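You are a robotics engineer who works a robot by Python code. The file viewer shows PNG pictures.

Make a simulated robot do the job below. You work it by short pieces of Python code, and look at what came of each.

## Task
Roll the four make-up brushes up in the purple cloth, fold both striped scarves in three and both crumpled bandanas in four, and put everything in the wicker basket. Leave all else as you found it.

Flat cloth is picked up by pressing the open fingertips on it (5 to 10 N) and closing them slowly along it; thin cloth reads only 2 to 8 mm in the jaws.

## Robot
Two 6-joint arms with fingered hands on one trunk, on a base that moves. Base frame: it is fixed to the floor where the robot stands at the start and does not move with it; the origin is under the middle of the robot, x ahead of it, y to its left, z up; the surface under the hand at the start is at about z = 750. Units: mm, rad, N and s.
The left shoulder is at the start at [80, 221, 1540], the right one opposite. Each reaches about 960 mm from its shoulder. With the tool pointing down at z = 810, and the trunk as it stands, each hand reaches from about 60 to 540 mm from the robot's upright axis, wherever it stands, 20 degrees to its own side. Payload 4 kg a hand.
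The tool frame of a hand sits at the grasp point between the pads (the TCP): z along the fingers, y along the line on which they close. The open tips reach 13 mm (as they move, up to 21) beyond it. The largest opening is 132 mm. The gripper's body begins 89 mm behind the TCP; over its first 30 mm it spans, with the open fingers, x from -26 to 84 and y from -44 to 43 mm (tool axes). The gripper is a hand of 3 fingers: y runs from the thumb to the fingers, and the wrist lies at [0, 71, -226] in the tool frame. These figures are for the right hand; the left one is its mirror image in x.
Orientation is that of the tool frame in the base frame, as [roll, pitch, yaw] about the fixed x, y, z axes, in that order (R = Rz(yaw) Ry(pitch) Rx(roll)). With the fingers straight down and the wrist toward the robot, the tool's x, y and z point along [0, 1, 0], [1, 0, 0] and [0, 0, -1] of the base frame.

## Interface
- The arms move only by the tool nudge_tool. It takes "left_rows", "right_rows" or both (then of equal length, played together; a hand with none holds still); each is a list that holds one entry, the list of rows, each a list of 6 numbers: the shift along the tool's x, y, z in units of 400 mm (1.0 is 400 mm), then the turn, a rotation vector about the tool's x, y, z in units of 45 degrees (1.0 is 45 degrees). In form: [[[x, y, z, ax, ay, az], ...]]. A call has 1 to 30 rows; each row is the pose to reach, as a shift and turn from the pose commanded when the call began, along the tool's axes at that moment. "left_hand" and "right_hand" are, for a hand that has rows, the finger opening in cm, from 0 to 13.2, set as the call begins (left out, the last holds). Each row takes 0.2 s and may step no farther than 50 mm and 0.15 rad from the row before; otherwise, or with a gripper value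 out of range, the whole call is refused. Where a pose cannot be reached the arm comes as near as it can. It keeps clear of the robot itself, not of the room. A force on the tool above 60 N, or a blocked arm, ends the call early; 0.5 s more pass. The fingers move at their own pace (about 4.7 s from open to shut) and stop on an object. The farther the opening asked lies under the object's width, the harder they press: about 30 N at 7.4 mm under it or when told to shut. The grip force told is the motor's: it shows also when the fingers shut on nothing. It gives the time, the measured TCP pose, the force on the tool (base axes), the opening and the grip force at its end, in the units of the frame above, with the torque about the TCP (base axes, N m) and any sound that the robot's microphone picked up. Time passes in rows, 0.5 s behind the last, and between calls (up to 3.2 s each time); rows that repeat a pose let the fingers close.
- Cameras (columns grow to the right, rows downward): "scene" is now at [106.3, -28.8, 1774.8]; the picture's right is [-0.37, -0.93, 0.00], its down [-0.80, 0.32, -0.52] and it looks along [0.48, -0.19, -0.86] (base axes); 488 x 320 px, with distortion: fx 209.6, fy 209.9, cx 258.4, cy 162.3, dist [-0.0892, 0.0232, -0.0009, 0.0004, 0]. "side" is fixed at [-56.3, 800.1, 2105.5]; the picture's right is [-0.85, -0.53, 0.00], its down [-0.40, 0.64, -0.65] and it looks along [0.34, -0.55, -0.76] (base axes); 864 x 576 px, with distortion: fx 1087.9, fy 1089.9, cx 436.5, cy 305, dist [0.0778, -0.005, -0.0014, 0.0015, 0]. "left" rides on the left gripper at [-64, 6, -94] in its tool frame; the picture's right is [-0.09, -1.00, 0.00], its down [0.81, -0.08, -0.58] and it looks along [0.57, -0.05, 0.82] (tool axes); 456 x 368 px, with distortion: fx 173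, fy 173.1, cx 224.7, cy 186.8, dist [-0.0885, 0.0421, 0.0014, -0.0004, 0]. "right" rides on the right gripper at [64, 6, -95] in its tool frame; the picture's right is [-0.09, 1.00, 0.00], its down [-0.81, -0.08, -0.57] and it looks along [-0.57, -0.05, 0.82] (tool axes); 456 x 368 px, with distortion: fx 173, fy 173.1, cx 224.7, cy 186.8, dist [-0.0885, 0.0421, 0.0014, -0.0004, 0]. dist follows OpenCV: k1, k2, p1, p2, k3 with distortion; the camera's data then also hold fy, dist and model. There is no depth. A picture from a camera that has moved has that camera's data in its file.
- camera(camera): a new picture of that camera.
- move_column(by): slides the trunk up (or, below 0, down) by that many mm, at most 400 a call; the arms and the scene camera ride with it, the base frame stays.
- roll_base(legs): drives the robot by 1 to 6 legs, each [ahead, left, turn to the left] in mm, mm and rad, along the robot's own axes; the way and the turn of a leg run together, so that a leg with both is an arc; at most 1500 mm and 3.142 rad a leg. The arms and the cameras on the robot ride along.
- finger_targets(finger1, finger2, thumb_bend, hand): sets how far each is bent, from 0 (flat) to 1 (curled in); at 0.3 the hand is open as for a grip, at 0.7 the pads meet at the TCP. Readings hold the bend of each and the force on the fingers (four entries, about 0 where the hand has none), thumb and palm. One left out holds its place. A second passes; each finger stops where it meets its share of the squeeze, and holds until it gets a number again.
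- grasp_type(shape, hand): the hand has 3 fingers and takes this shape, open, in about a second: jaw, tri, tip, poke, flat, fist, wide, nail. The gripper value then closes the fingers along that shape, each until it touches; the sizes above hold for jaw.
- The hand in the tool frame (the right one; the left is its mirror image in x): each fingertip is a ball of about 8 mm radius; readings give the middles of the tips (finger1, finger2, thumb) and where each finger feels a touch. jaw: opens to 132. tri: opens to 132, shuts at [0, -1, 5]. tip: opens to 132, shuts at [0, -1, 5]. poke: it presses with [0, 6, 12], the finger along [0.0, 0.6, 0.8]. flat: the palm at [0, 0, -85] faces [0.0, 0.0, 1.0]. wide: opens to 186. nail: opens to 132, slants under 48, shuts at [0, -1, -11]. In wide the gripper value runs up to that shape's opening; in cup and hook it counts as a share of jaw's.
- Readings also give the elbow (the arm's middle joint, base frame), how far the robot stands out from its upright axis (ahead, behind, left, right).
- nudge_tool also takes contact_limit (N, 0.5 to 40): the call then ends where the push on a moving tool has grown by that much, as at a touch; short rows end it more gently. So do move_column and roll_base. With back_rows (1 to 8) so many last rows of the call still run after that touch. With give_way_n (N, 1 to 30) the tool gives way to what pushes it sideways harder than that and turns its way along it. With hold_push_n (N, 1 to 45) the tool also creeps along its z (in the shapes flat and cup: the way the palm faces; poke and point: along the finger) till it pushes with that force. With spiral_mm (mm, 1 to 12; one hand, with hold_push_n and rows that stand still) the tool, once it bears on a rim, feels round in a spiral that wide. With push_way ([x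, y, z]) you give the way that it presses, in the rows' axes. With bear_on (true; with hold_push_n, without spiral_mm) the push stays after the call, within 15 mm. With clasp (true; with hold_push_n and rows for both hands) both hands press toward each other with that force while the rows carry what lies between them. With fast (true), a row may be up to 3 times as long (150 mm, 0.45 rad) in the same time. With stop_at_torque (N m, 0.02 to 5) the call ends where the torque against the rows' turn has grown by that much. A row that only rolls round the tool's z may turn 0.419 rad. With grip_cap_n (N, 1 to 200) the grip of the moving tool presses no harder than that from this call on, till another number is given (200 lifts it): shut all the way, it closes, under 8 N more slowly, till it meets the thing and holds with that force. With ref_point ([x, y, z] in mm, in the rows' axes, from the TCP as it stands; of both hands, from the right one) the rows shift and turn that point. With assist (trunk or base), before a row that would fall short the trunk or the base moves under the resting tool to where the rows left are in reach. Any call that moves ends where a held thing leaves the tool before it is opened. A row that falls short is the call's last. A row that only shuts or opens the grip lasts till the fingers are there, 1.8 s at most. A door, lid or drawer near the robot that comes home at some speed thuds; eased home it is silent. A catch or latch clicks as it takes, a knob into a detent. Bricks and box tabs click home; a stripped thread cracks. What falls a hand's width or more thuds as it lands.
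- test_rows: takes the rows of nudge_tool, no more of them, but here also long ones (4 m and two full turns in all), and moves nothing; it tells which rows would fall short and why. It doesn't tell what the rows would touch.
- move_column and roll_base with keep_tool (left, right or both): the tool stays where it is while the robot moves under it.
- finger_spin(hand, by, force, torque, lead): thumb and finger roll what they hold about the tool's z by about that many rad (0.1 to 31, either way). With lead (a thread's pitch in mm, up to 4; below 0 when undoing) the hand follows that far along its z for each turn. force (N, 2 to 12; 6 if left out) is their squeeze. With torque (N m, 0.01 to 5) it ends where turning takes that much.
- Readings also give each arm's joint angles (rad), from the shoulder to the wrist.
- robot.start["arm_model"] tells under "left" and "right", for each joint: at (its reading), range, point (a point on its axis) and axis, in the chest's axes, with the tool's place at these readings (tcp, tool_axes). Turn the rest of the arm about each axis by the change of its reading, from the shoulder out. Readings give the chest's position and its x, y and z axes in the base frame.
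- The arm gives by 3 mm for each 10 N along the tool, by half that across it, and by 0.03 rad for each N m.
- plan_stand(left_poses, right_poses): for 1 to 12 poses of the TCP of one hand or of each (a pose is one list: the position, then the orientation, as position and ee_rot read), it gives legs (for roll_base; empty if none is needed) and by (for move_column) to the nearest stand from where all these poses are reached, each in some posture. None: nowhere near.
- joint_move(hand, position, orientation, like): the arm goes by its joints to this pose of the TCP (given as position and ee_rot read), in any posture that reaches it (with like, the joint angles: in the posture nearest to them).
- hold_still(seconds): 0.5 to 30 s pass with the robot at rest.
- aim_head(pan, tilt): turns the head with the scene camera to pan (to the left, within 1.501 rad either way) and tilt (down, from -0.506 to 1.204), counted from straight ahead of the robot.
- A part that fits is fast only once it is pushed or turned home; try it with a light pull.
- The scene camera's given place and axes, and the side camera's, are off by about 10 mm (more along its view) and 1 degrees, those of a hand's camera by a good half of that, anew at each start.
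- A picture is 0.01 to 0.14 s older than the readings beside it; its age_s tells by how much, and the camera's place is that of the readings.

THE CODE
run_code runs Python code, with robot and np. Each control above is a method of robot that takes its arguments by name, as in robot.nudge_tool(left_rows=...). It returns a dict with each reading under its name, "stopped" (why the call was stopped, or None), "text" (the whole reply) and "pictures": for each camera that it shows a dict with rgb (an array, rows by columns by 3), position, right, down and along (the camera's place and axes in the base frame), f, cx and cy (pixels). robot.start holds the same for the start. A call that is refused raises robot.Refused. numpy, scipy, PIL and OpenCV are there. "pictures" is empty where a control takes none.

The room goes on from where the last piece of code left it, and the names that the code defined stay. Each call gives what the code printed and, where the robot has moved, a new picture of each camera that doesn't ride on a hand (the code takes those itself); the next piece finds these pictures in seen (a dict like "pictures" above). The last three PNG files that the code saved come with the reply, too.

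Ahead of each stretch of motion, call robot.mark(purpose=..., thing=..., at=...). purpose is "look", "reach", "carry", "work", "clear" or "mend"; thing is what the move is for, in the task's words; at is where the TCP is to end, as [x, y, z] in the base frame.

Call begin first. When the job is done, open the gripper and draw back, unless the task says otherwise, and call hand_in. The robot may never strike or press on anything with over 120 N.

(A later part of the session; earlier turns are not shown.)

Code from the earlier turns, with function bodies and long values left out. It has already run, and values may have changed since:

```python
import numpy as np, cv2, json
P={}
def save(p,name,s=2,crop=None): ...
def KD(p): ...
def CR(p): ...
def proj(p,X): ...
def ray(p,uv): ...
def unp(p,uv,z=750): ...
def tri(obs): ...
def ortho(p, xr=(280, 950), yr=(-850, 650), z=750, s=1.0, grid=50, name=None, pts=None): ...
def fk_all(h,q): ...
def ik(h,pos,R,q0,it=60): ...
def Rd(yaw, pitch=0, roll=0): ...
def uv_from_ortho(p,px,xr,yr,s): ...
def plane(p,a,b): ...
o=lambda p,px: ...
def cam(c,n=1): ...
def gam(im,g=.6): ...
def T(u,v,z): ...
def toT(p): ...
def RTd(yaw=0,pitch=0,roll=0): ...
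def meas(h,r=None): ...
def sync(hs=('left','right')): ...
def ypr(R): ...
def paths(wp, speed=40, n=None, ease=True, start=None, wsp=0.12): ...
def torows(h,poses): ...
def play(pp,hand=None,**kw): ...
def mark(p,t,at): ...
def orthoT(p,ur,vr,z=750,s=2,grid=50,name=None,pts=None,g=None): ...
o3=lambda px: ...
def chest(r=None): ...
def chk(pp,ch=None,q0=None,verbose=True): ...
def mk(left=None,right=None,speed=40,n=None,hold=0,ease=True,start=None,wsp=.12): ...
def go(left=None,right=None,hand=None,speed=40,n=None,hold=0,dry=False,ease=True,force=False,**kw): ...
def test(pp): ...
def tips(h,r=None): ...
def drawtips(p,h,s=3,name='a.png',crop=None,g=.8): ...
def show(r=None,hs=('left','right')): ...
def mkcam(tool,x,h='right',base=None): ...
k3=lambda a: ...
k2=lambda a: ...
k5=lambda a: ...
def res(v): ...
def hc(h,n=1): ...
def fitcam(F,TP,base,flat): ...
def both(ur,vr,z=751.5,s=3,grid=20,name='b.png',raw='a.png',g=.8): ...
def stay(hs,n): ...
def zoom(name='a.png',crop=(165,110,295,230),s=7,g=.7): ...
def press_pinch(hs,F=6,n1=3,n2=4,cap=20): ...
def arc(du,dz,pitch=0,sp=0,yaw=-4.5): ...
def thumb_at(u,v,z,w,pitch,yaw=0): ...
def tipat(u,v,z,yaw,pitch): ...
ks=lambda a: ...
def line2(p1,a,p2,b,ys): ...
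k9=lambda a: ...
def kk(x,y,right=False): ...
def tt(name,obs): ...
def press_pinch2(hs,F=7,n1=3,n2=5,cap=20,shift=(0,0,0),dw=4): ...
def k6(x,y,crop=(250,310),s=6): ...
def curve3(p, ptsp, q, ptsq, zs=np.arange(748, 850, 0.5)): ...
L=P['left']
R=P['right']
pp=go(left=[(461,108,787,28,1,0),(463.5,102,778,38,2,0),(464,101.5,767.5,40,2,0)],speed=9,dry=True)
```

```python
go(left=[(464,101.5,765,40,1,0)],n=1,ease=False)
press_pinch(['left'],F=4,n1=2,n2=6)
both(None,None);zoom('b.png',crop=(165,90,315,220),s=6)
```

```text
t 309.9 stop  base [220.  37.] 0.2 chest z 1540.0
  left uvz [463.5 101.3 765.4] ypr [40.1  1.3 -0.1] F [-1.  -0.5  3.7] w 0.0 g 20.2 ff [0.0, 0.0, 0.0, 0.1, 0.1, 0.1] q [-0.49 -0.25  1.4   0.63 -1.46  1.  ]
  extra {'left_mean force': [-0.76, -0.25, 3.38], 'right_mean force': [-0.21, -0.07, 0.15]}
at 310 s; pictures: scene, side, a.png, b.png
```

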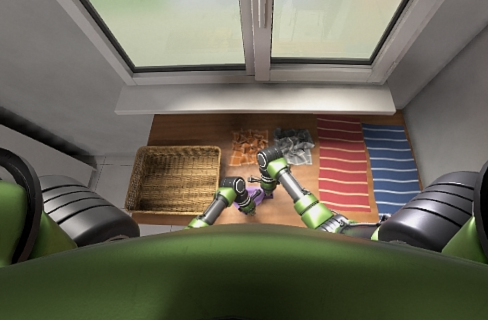

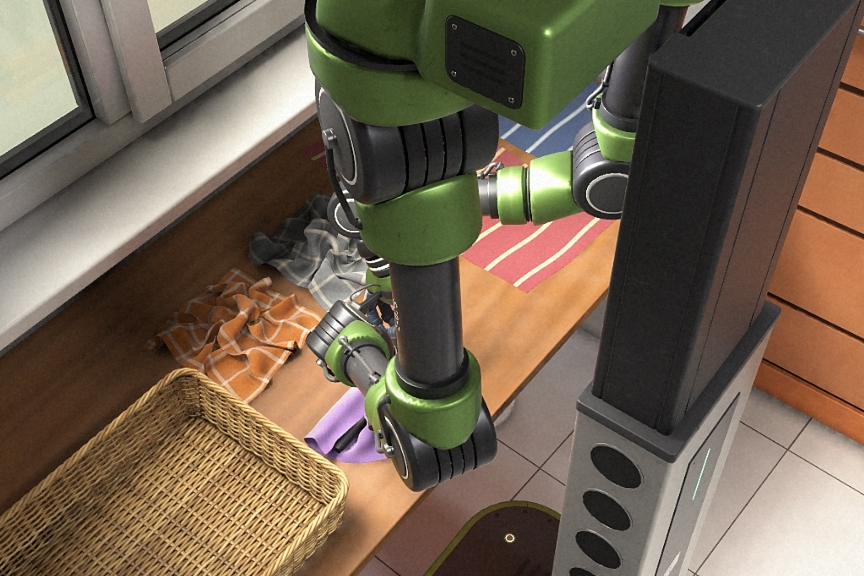

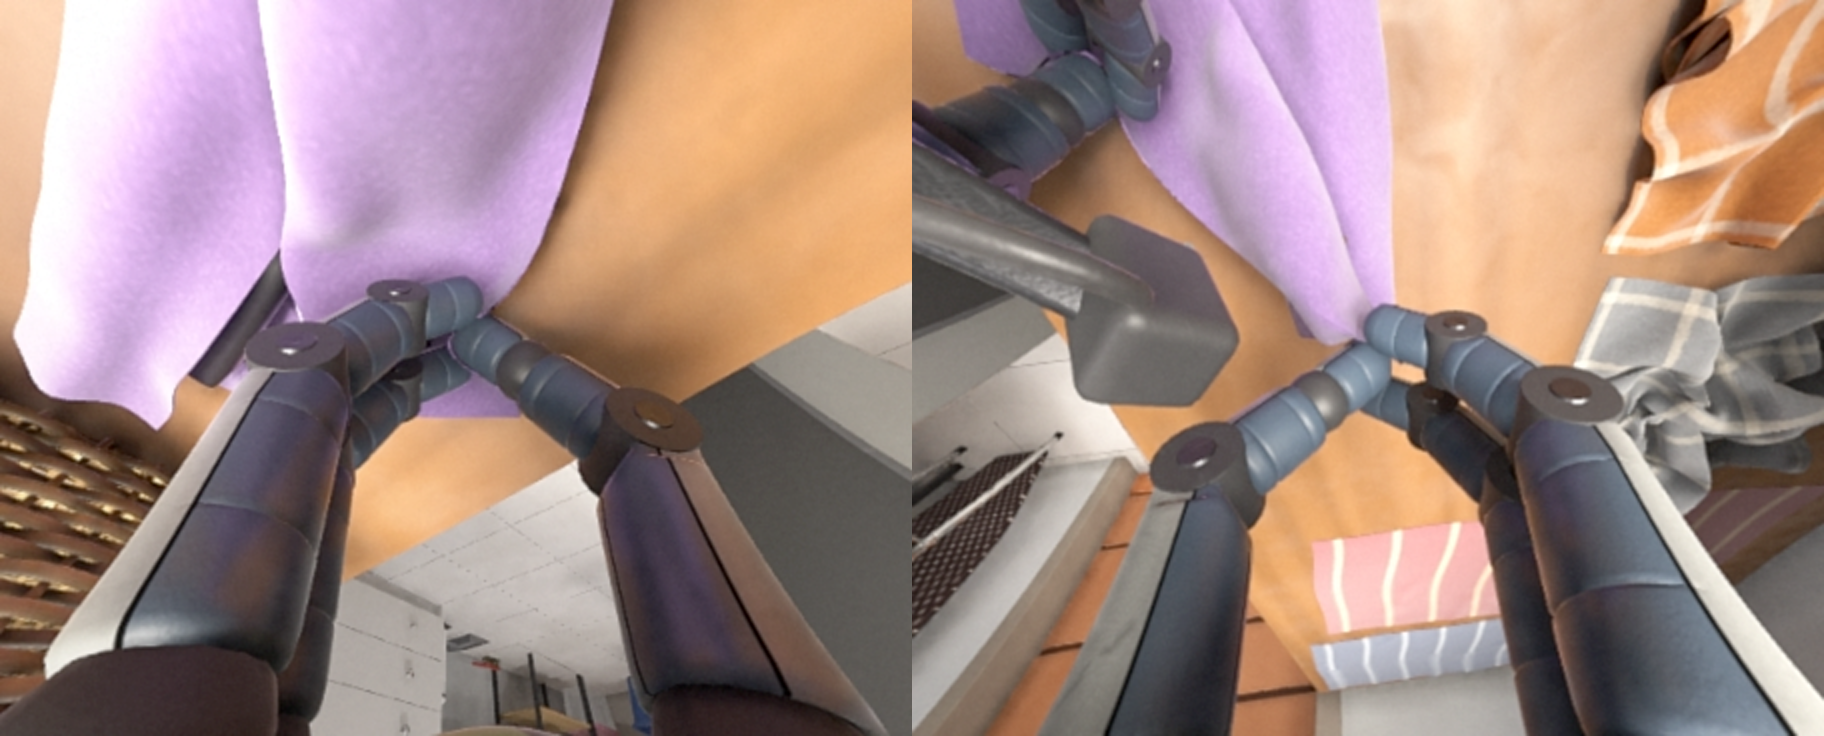

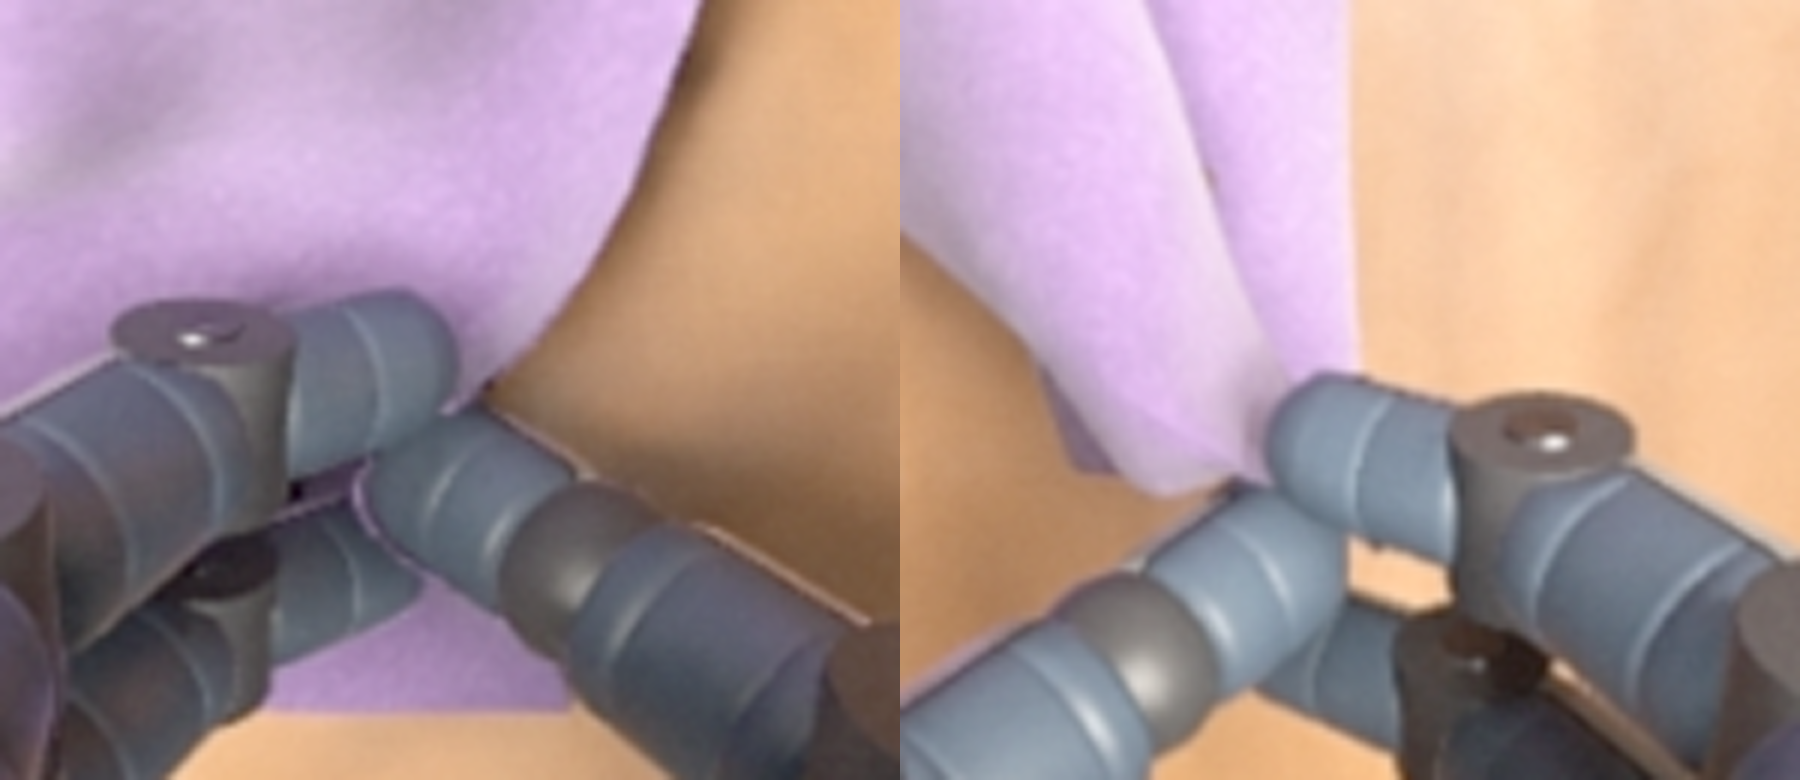

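```python
print(np.round(Rd(0,0,10),2))
def tipr(u,v,z,yaw,pitch,roll):
    R=Rd(yaw,pitch,roll);p=np.array([u,v,z])-R@np.array([0,0,5.]);return (*p,yaw,pitch,roll)
sg=1 if Rd(0,0,10)[1,2]<0 else -1   # sign that leans the wrist to +v
print('sg',sg)
mark('work','purple cloth',(545,158,842))
pp=go(left=[tipr(463,103,776,38,1,0),tipr(465,115,800,30,2,3*sg),tipr(478,135,824,18,4,7*sg),tipr(505,151,840,6,5,10*sg),tipr(540,156,839,0,5,10*sg)],
   right=[tipr(546,8,840,-2,5,0),tipr(546,7,840,-2,5,-3*sg),tipr(546,6,840,-2,5,-7*sg),tipr(546,5,841,-2,5,-10*sg),tipr(548,4,842,-2,5,-10*sg)],speed=14,dry=True)
test(pp)
```

```text
[[ 0.    1.    0.  ]
 [ 0.98  0.    0.17]
 [ 0.17  0.   -0.98]]
sg -1
 chk left 13 rows; bad [] margin(rad,joint,row) (0.03, 5.0, 12.0) maxdq 0.1
 chk right 13 rows; bad [] margin(rad,joint,row) (0.08, 5.0, 0.0) maxdq 0.03
test 13 rows: ['every row is in reach']
at 310 s; pictures: scene, side
```

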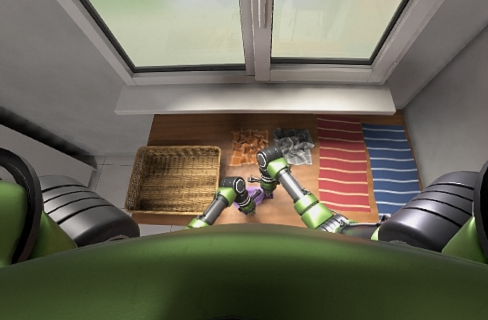

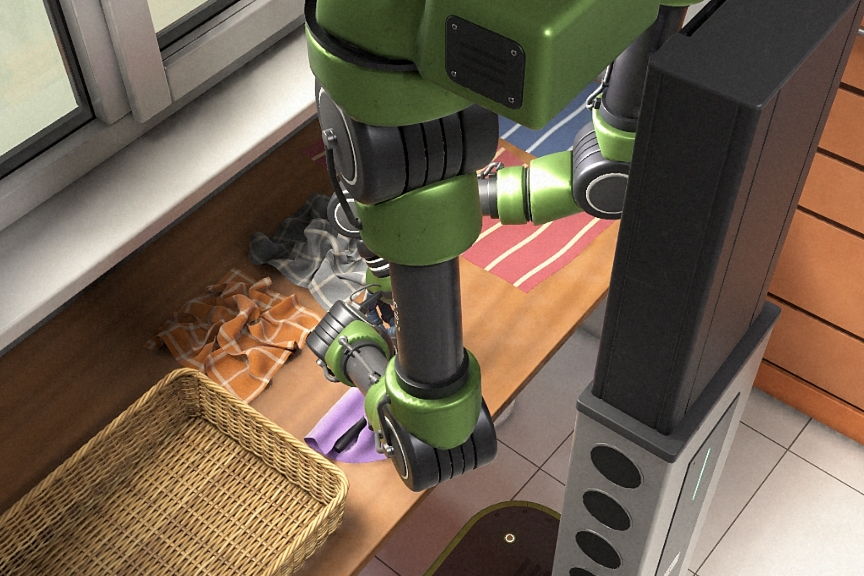

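```python
play(pp)
show()
both((470,620),((90,230),(-40,100)),z=770,s=3.7,grid=10)
sd=cam('side',4);save(sd['rgb'],'c.png',6,crop=(250,310,480,500))
```

```text
t 313.1 stop  base [220.  37.] 0.2 chest z 1540.0
  left uvz [540.2 156.6 844.1] ypr [-0.2  4.8 -9.5] F [-1.2 -0.5 -0.4] w 0.0 g 20.1 ff [0.0, 0.1, 0.0, 0.0, 0.0, 0.0] q [-0.22 -0.19  1.6   0.28 -1.98  0.2 ]
  right uvz [547.4   2.8 846.2] ypr [-2.2  4.8  9.6] F [-0.7 -0.2 -0.2] w 0.0 g 19.8 ff [0.0, 0.1, 0.1, 0.1, 0.0, 0.0] q [-0.44 -0.11  1.52  0.43 -1.9   0.47]
at 313 s; pictures: scene, side, a.png, b.png, c.png
```

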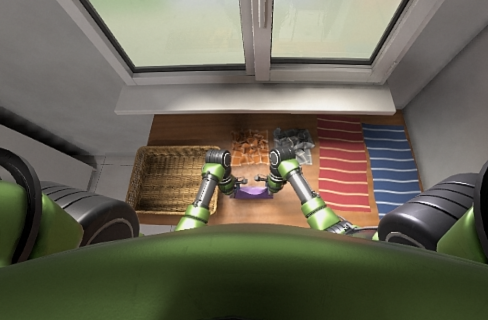

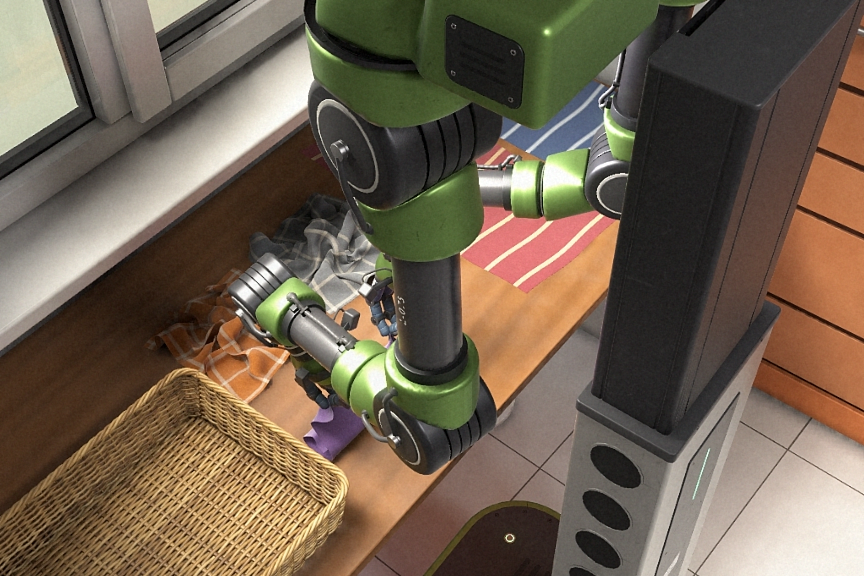

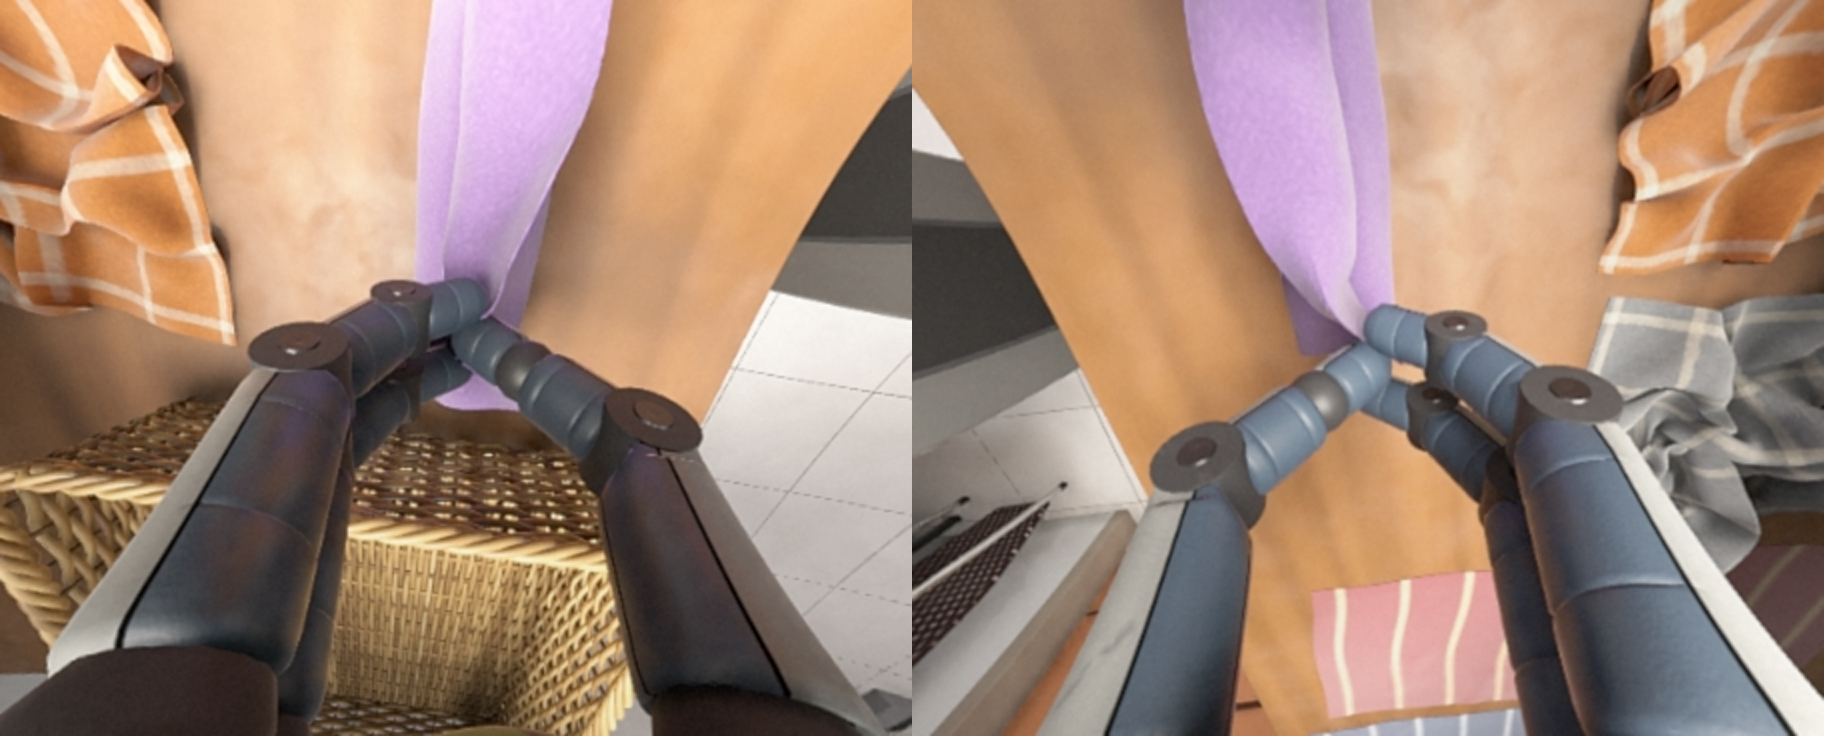

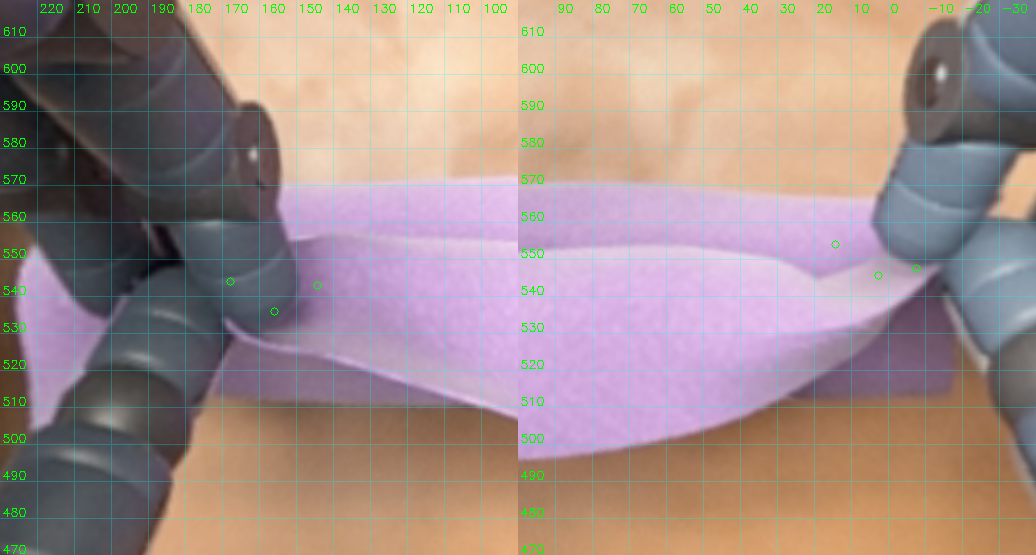

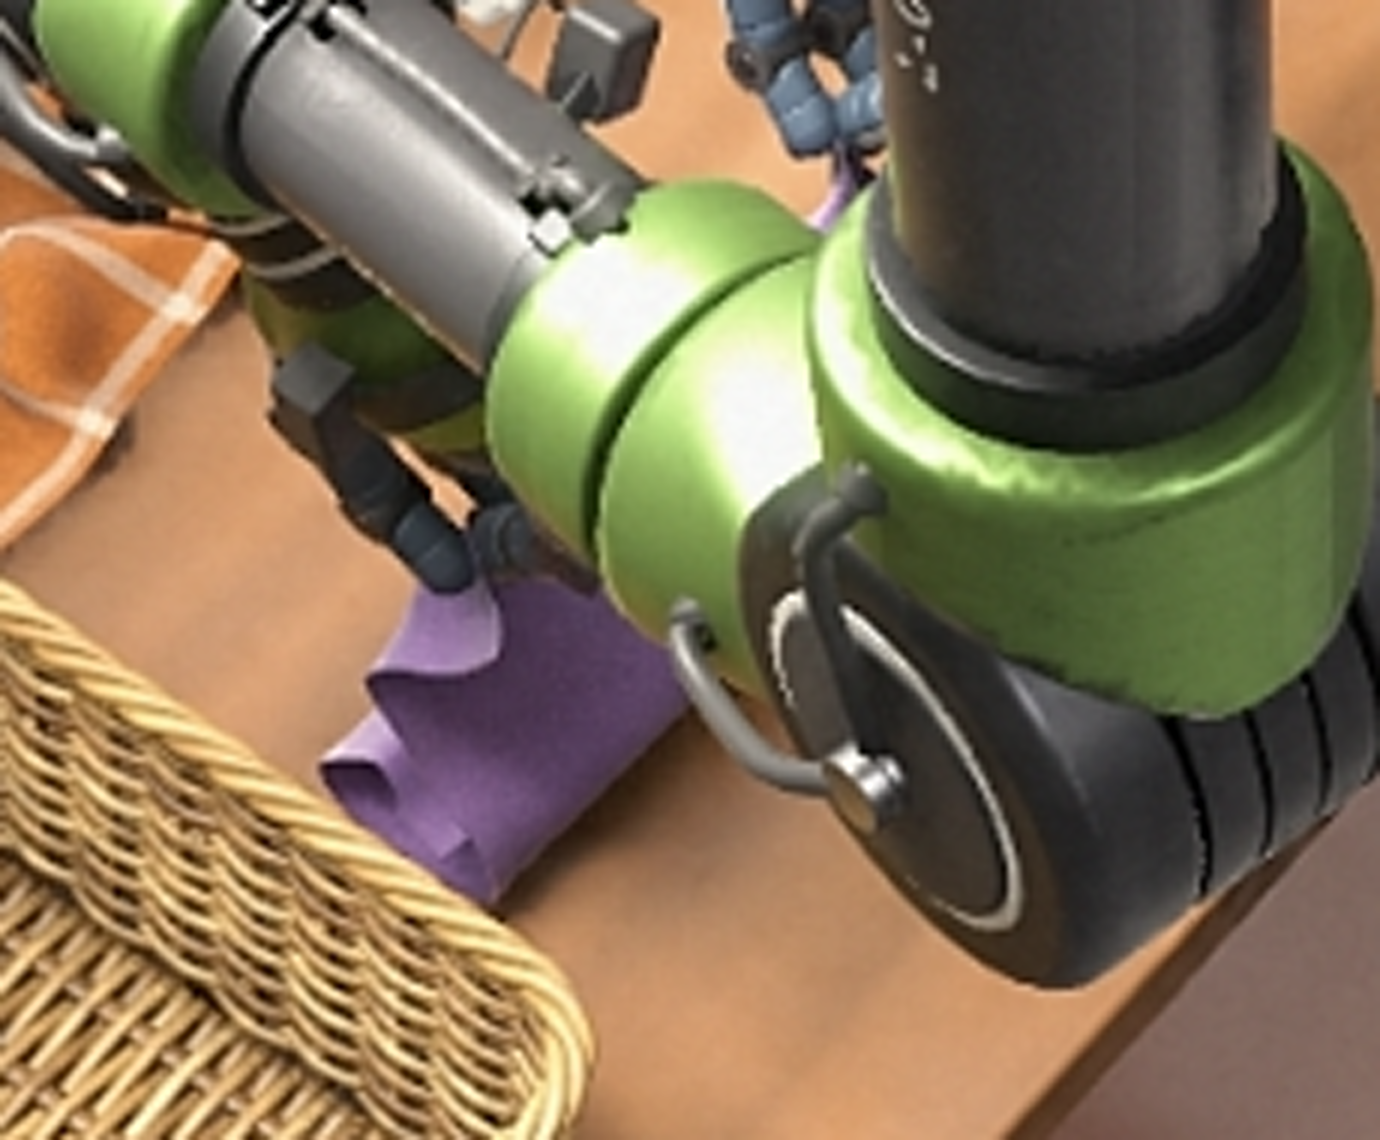

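```python
go(left=[tipr(556,165,839,0,5,-7),tipr(571,171,834,-1,4,-4)],right=[tipr(562,2,843,-2,5,7),tipr(576,0,839,-2,4,4)],speed=9,hold=1)
show()
both((470,620),((90,230),(-40,100)),z=770,s=3.7,grid=10)
sd=cam('side',4);save(sd['rgb'],'c.png',6,crop=(250,310,480,500))
```

```text
t 314.7 stop  base [220.  37.] 0.2 chest z 1540.0
  left uvz [571.2 170.6 839. ] ypr [-1.1  3.9 -3.6] F [-0.5 -1.7  0. ] w 0.0 g 20.4 ff [0.1, 0.0, 0.1, 0.0, 0.0, 0.1] q [-0.23 -0.09  1.5   0.19 -2.01  0.22]
  right uvz [ 5.758e+02 -5.000e-01  8.433e+02] ypr [-2.3  3.8  4. ] F [-0.5  1.2 -0.7] w 0.0 g 20.2 ff [0.1, 0.0, 0.0, 0.1, 0.0, 0.0] q [-0.45 -0.01  1.42  0.37 -1.94  0.51]
at 316 s; pictures: scene, side, a.png, b.png, c.png
```

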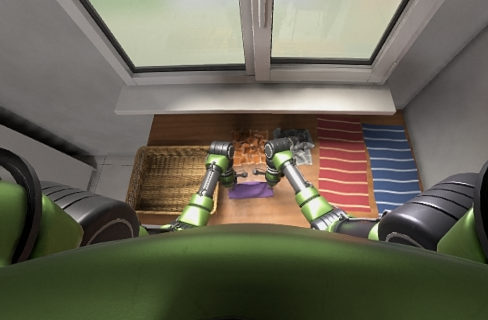

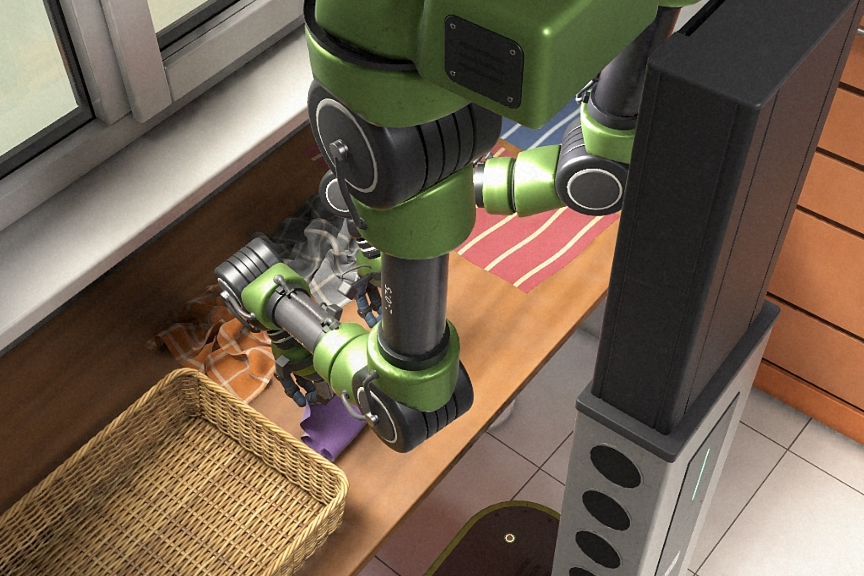

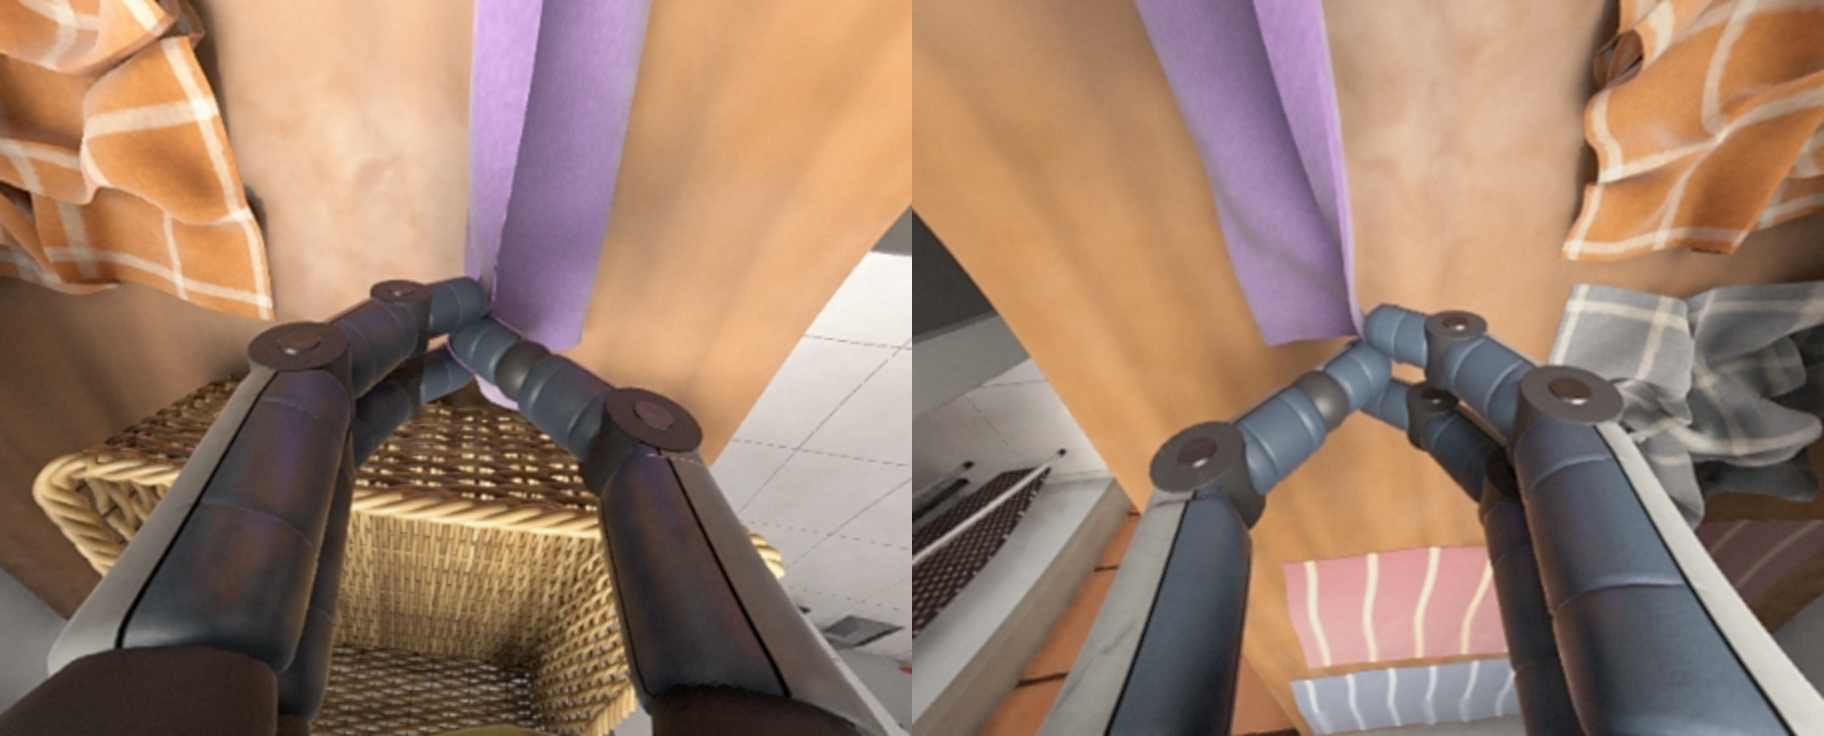

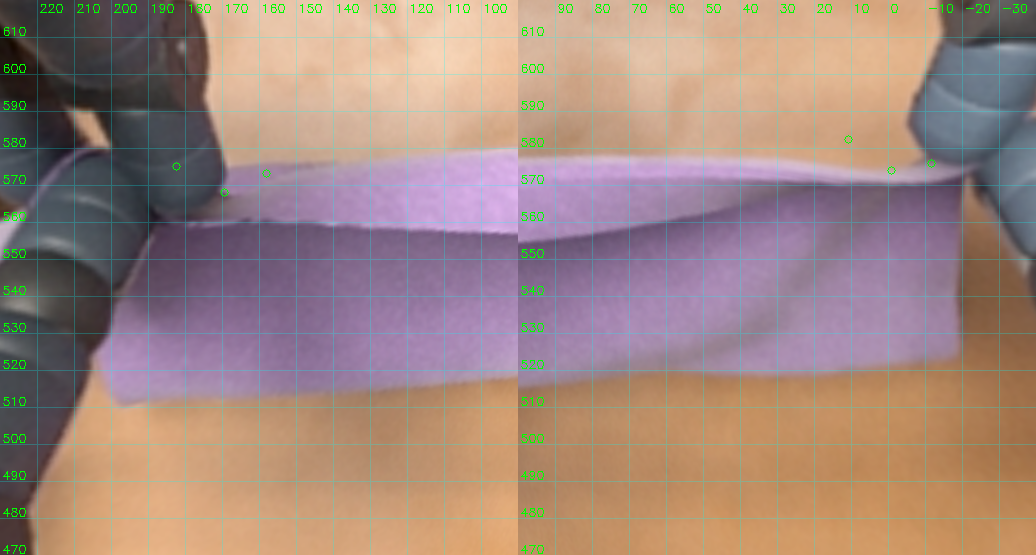

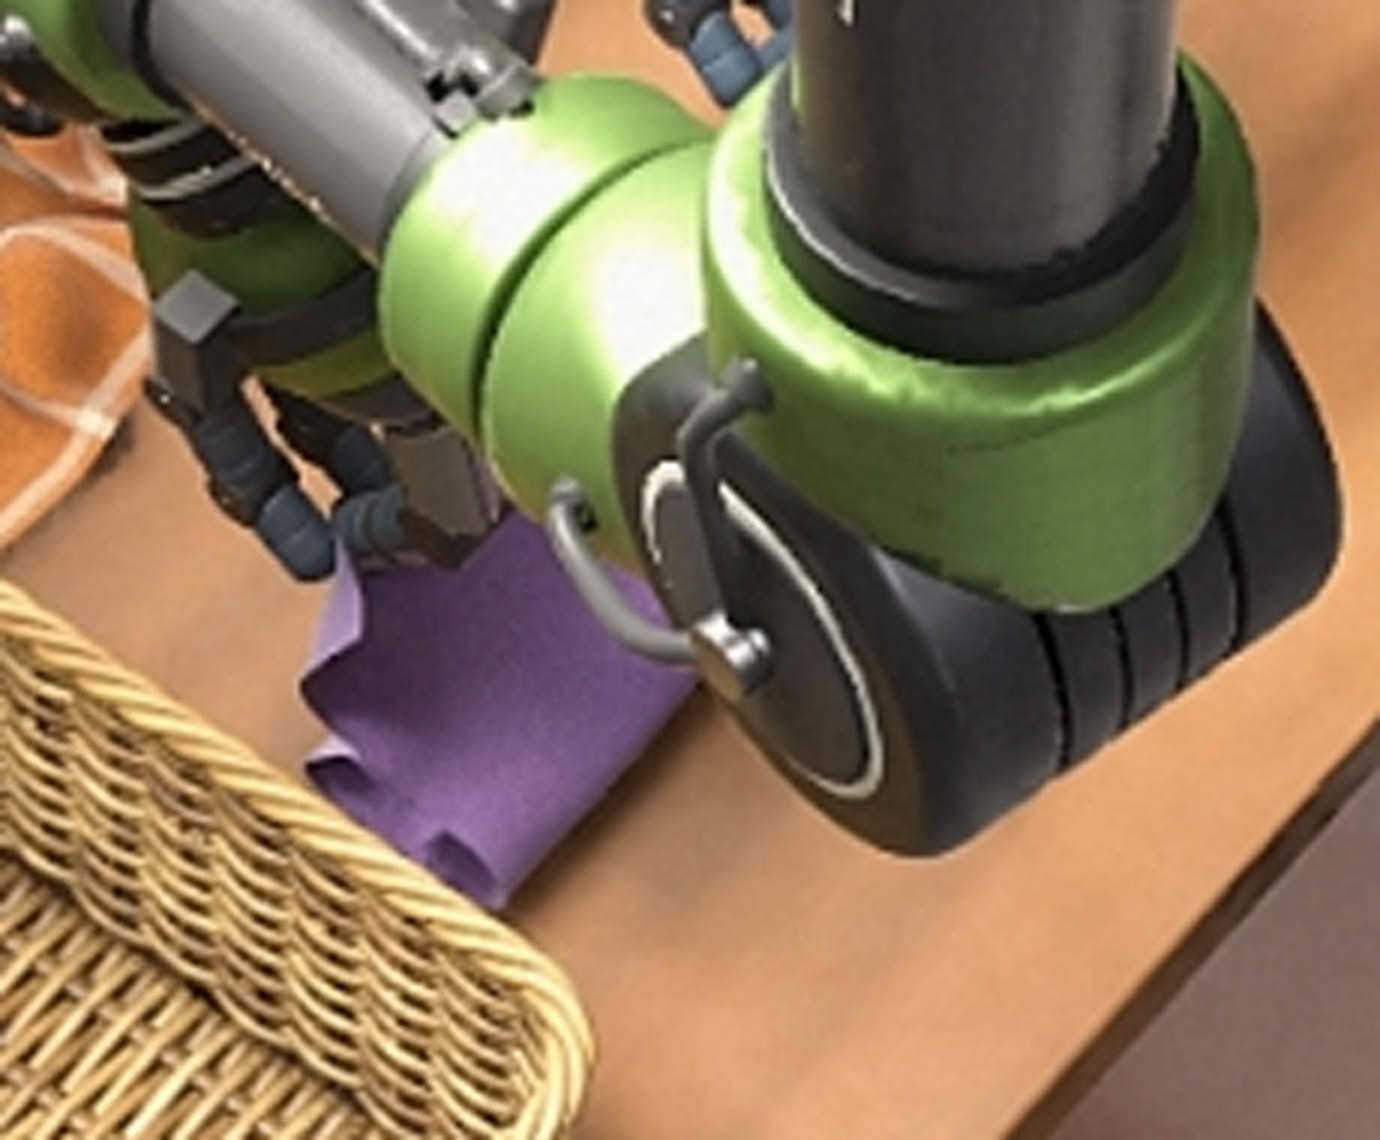

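```python
go(left=[tipr(588,170.5,822,-2,2,-4),tipr(600,170,805,-2,0,-4)],right=[tipr(594,0,826,-2,2,4),tipr(607,-.5,807,-2,0,4)],speed=9,hold=1)
show()
both((470,620),((90,230),(-40,100)),z=770,s=3.7,grid=10)
sd=cam('side',4);save(sd['rgb'],'c.png',6,crop=(250,310,480,500))
```

```text
t 318.4 stop  base [220.  37.] 0.2 chest z 1540.0
  left uvz [600.7 170.1 809.9] ypr [-1.9 -0.  -3.8] F [-0.4 -1.5 -0.3] w 0.0 g 20.3 ff [0.0, 0.0, 0.1, 0.1, 0.1, 0.1] q [-0.21  0.06  1.23  0.17 -1.96  0.16]
  right uvz [607.   -1.9 810.8] ypr [-2.1 -0.1  3.8] F [-1.1  1.8  0.3] w 0.0 g 20.1 ff [0.0, 0.0, 0.0, 0.1, 0.1, 0.0] q [-0.4   0.15  1.12  0.35 -1.88  0.42]
at 318 s; pictures: scene, side, a.png, b.png, c.png
```

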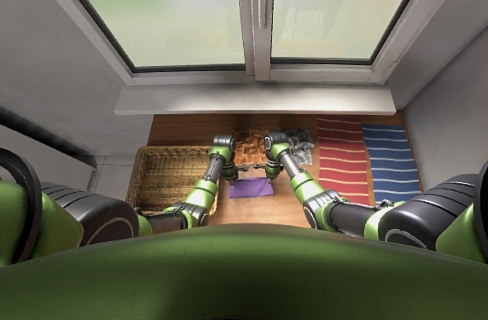

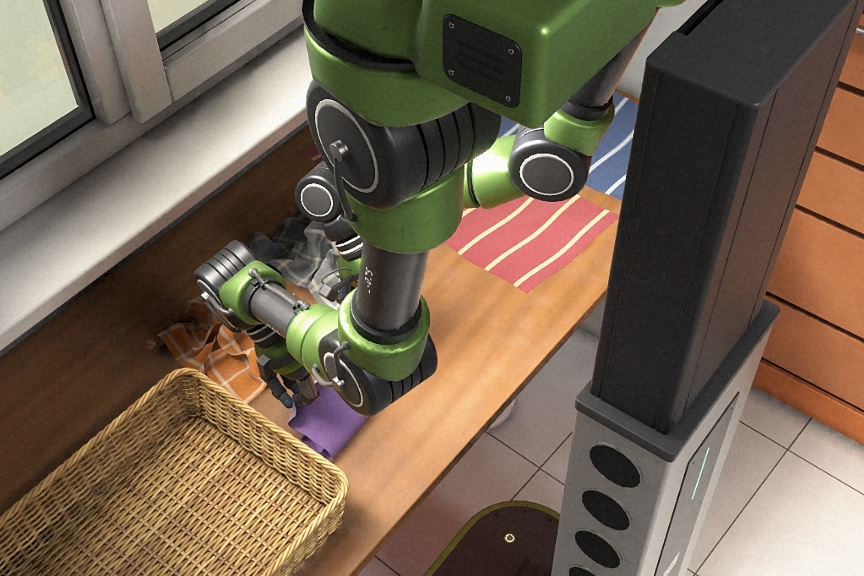

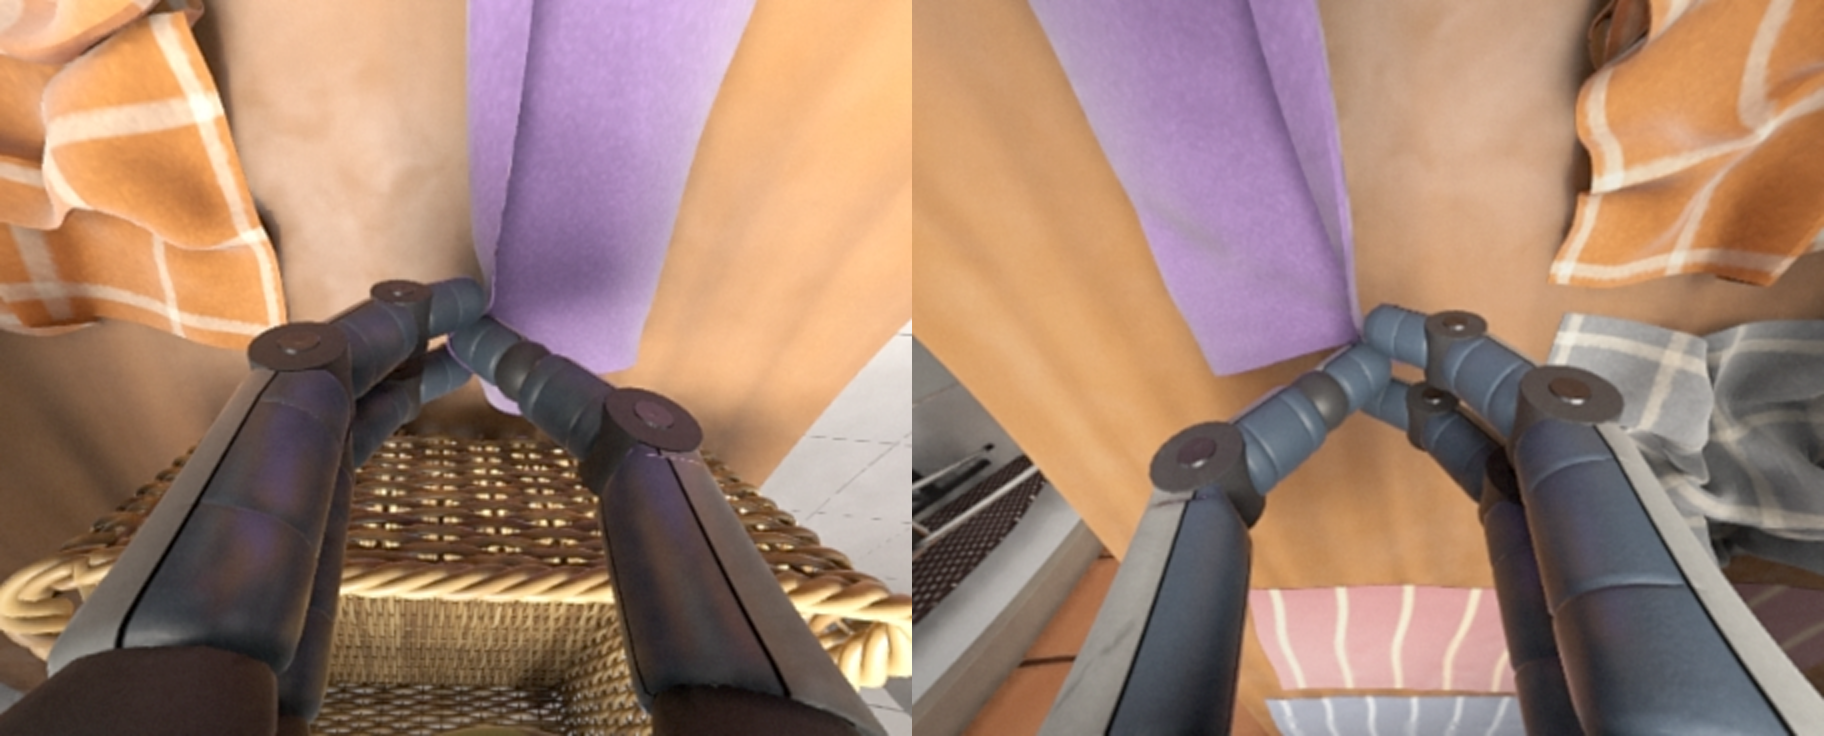

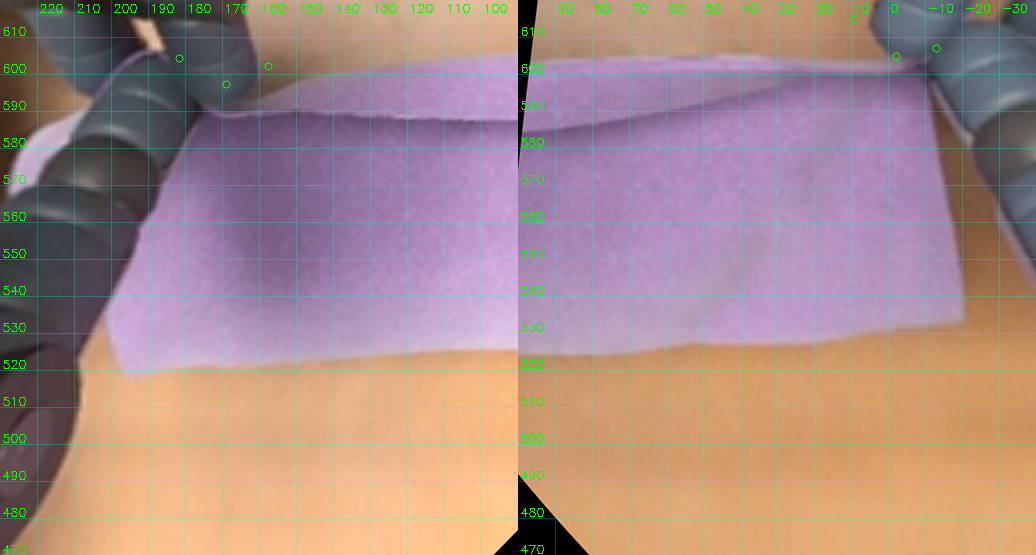

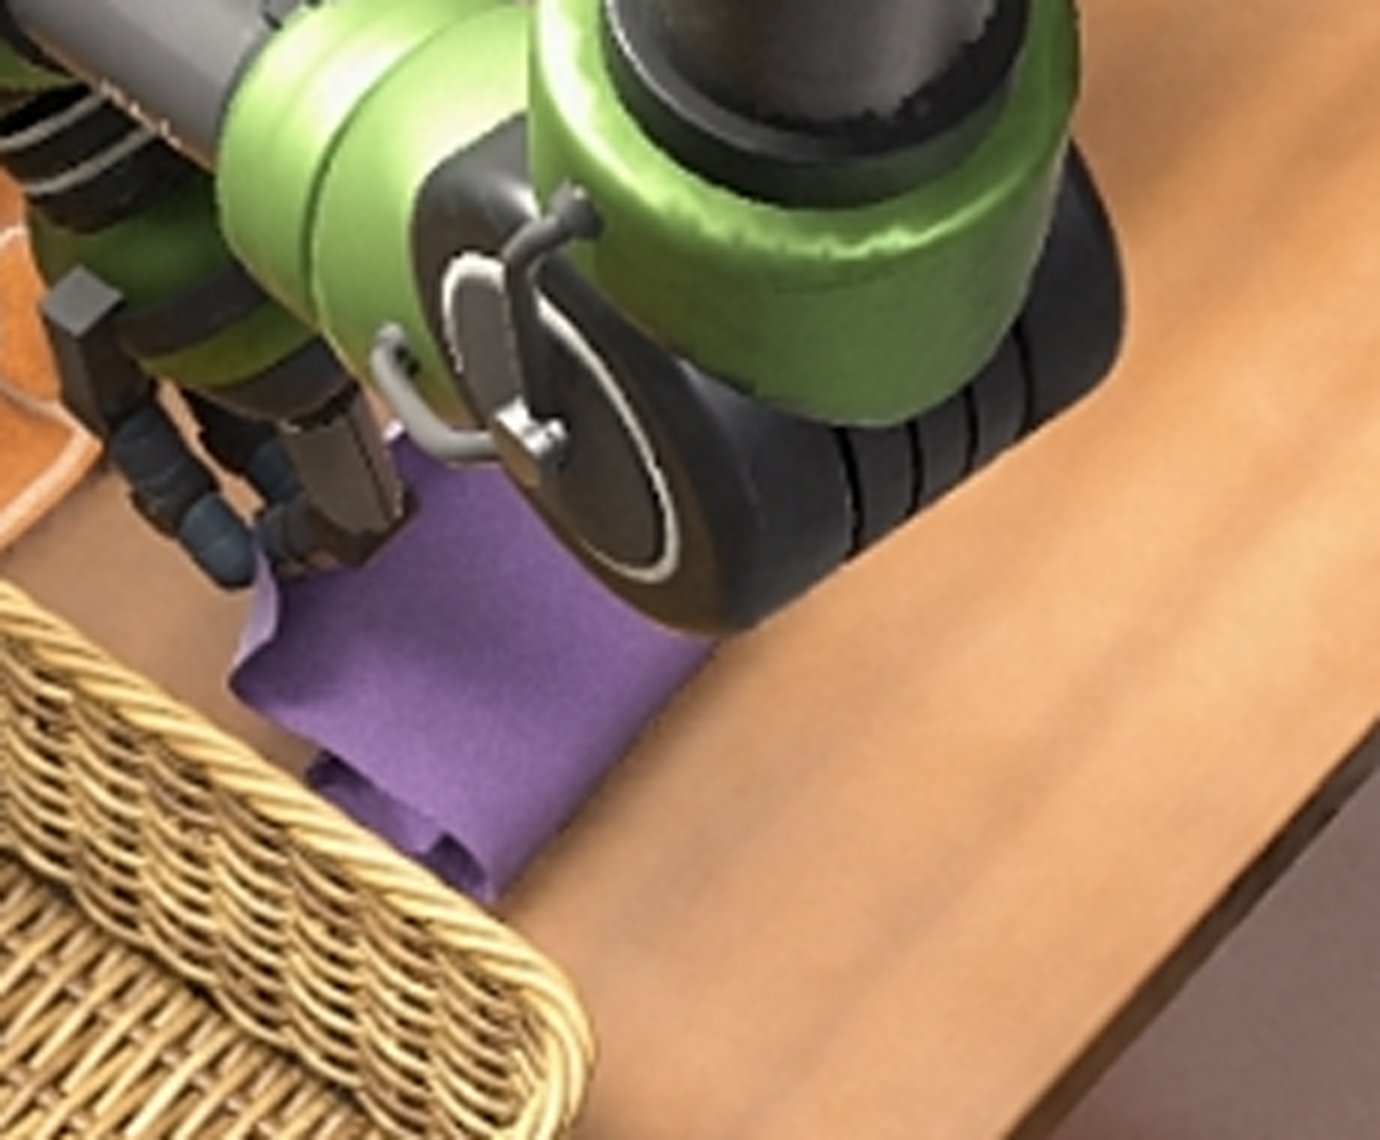

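```python
pp=go(left=[tipr(605,170,785,-2,-3,-4),tipr(603,170,765,-2,-6,-4)],right=[tipr(612,-.5,785,-2,-3,4),tipr(610,-.5,764,-2,-6,4)],speed=9,hold=1,dry=True)
play(pp)
show()
both((490,640),((90,230),(-40,100)),z=765,s=3.7,grid=10)
sd=cam('side',4);save(sd['rgb'],'c.png',6,crop=(250,310,480,500))
```

```text
chk left 8 rows; bad [] margin(rad,joint,row) (0.05, 5.0, 0.0) maxdq 0.07
 chk right 8 rows; bad [] margin(rad,joint,row) (0.13, 5.0, 0.0) maxdq 0.09
t 320.6 stop  base [220.  37.] 0.2 chest z 1540.0
  left uvz [603.8 169.6 769.7] ypr [-2.3 -6.3 -3.9] F [-0.5 -0.8  0. ] w 0.0 g 19.7 ff [0.0, 0.0, 0.1, 0.0, 0.0, 0.1] q [-0.2   0.23  0.84  0.17 -1.86  0.1 ]
  right uvz [610.5  -2.1 767.5] ypr [-2.5 -5.8  3.9] F [-0.9  2.2 -0.1] w 0.0 g 20.3 ff [0.0, 0.0, 0.0, 0.0, 0.0, 0.0] q [-0.38  0.35  0.66  0.35 -1.74  0.32]
at 321 s; pictures: scene, side, a.png, b.png, c.png
```

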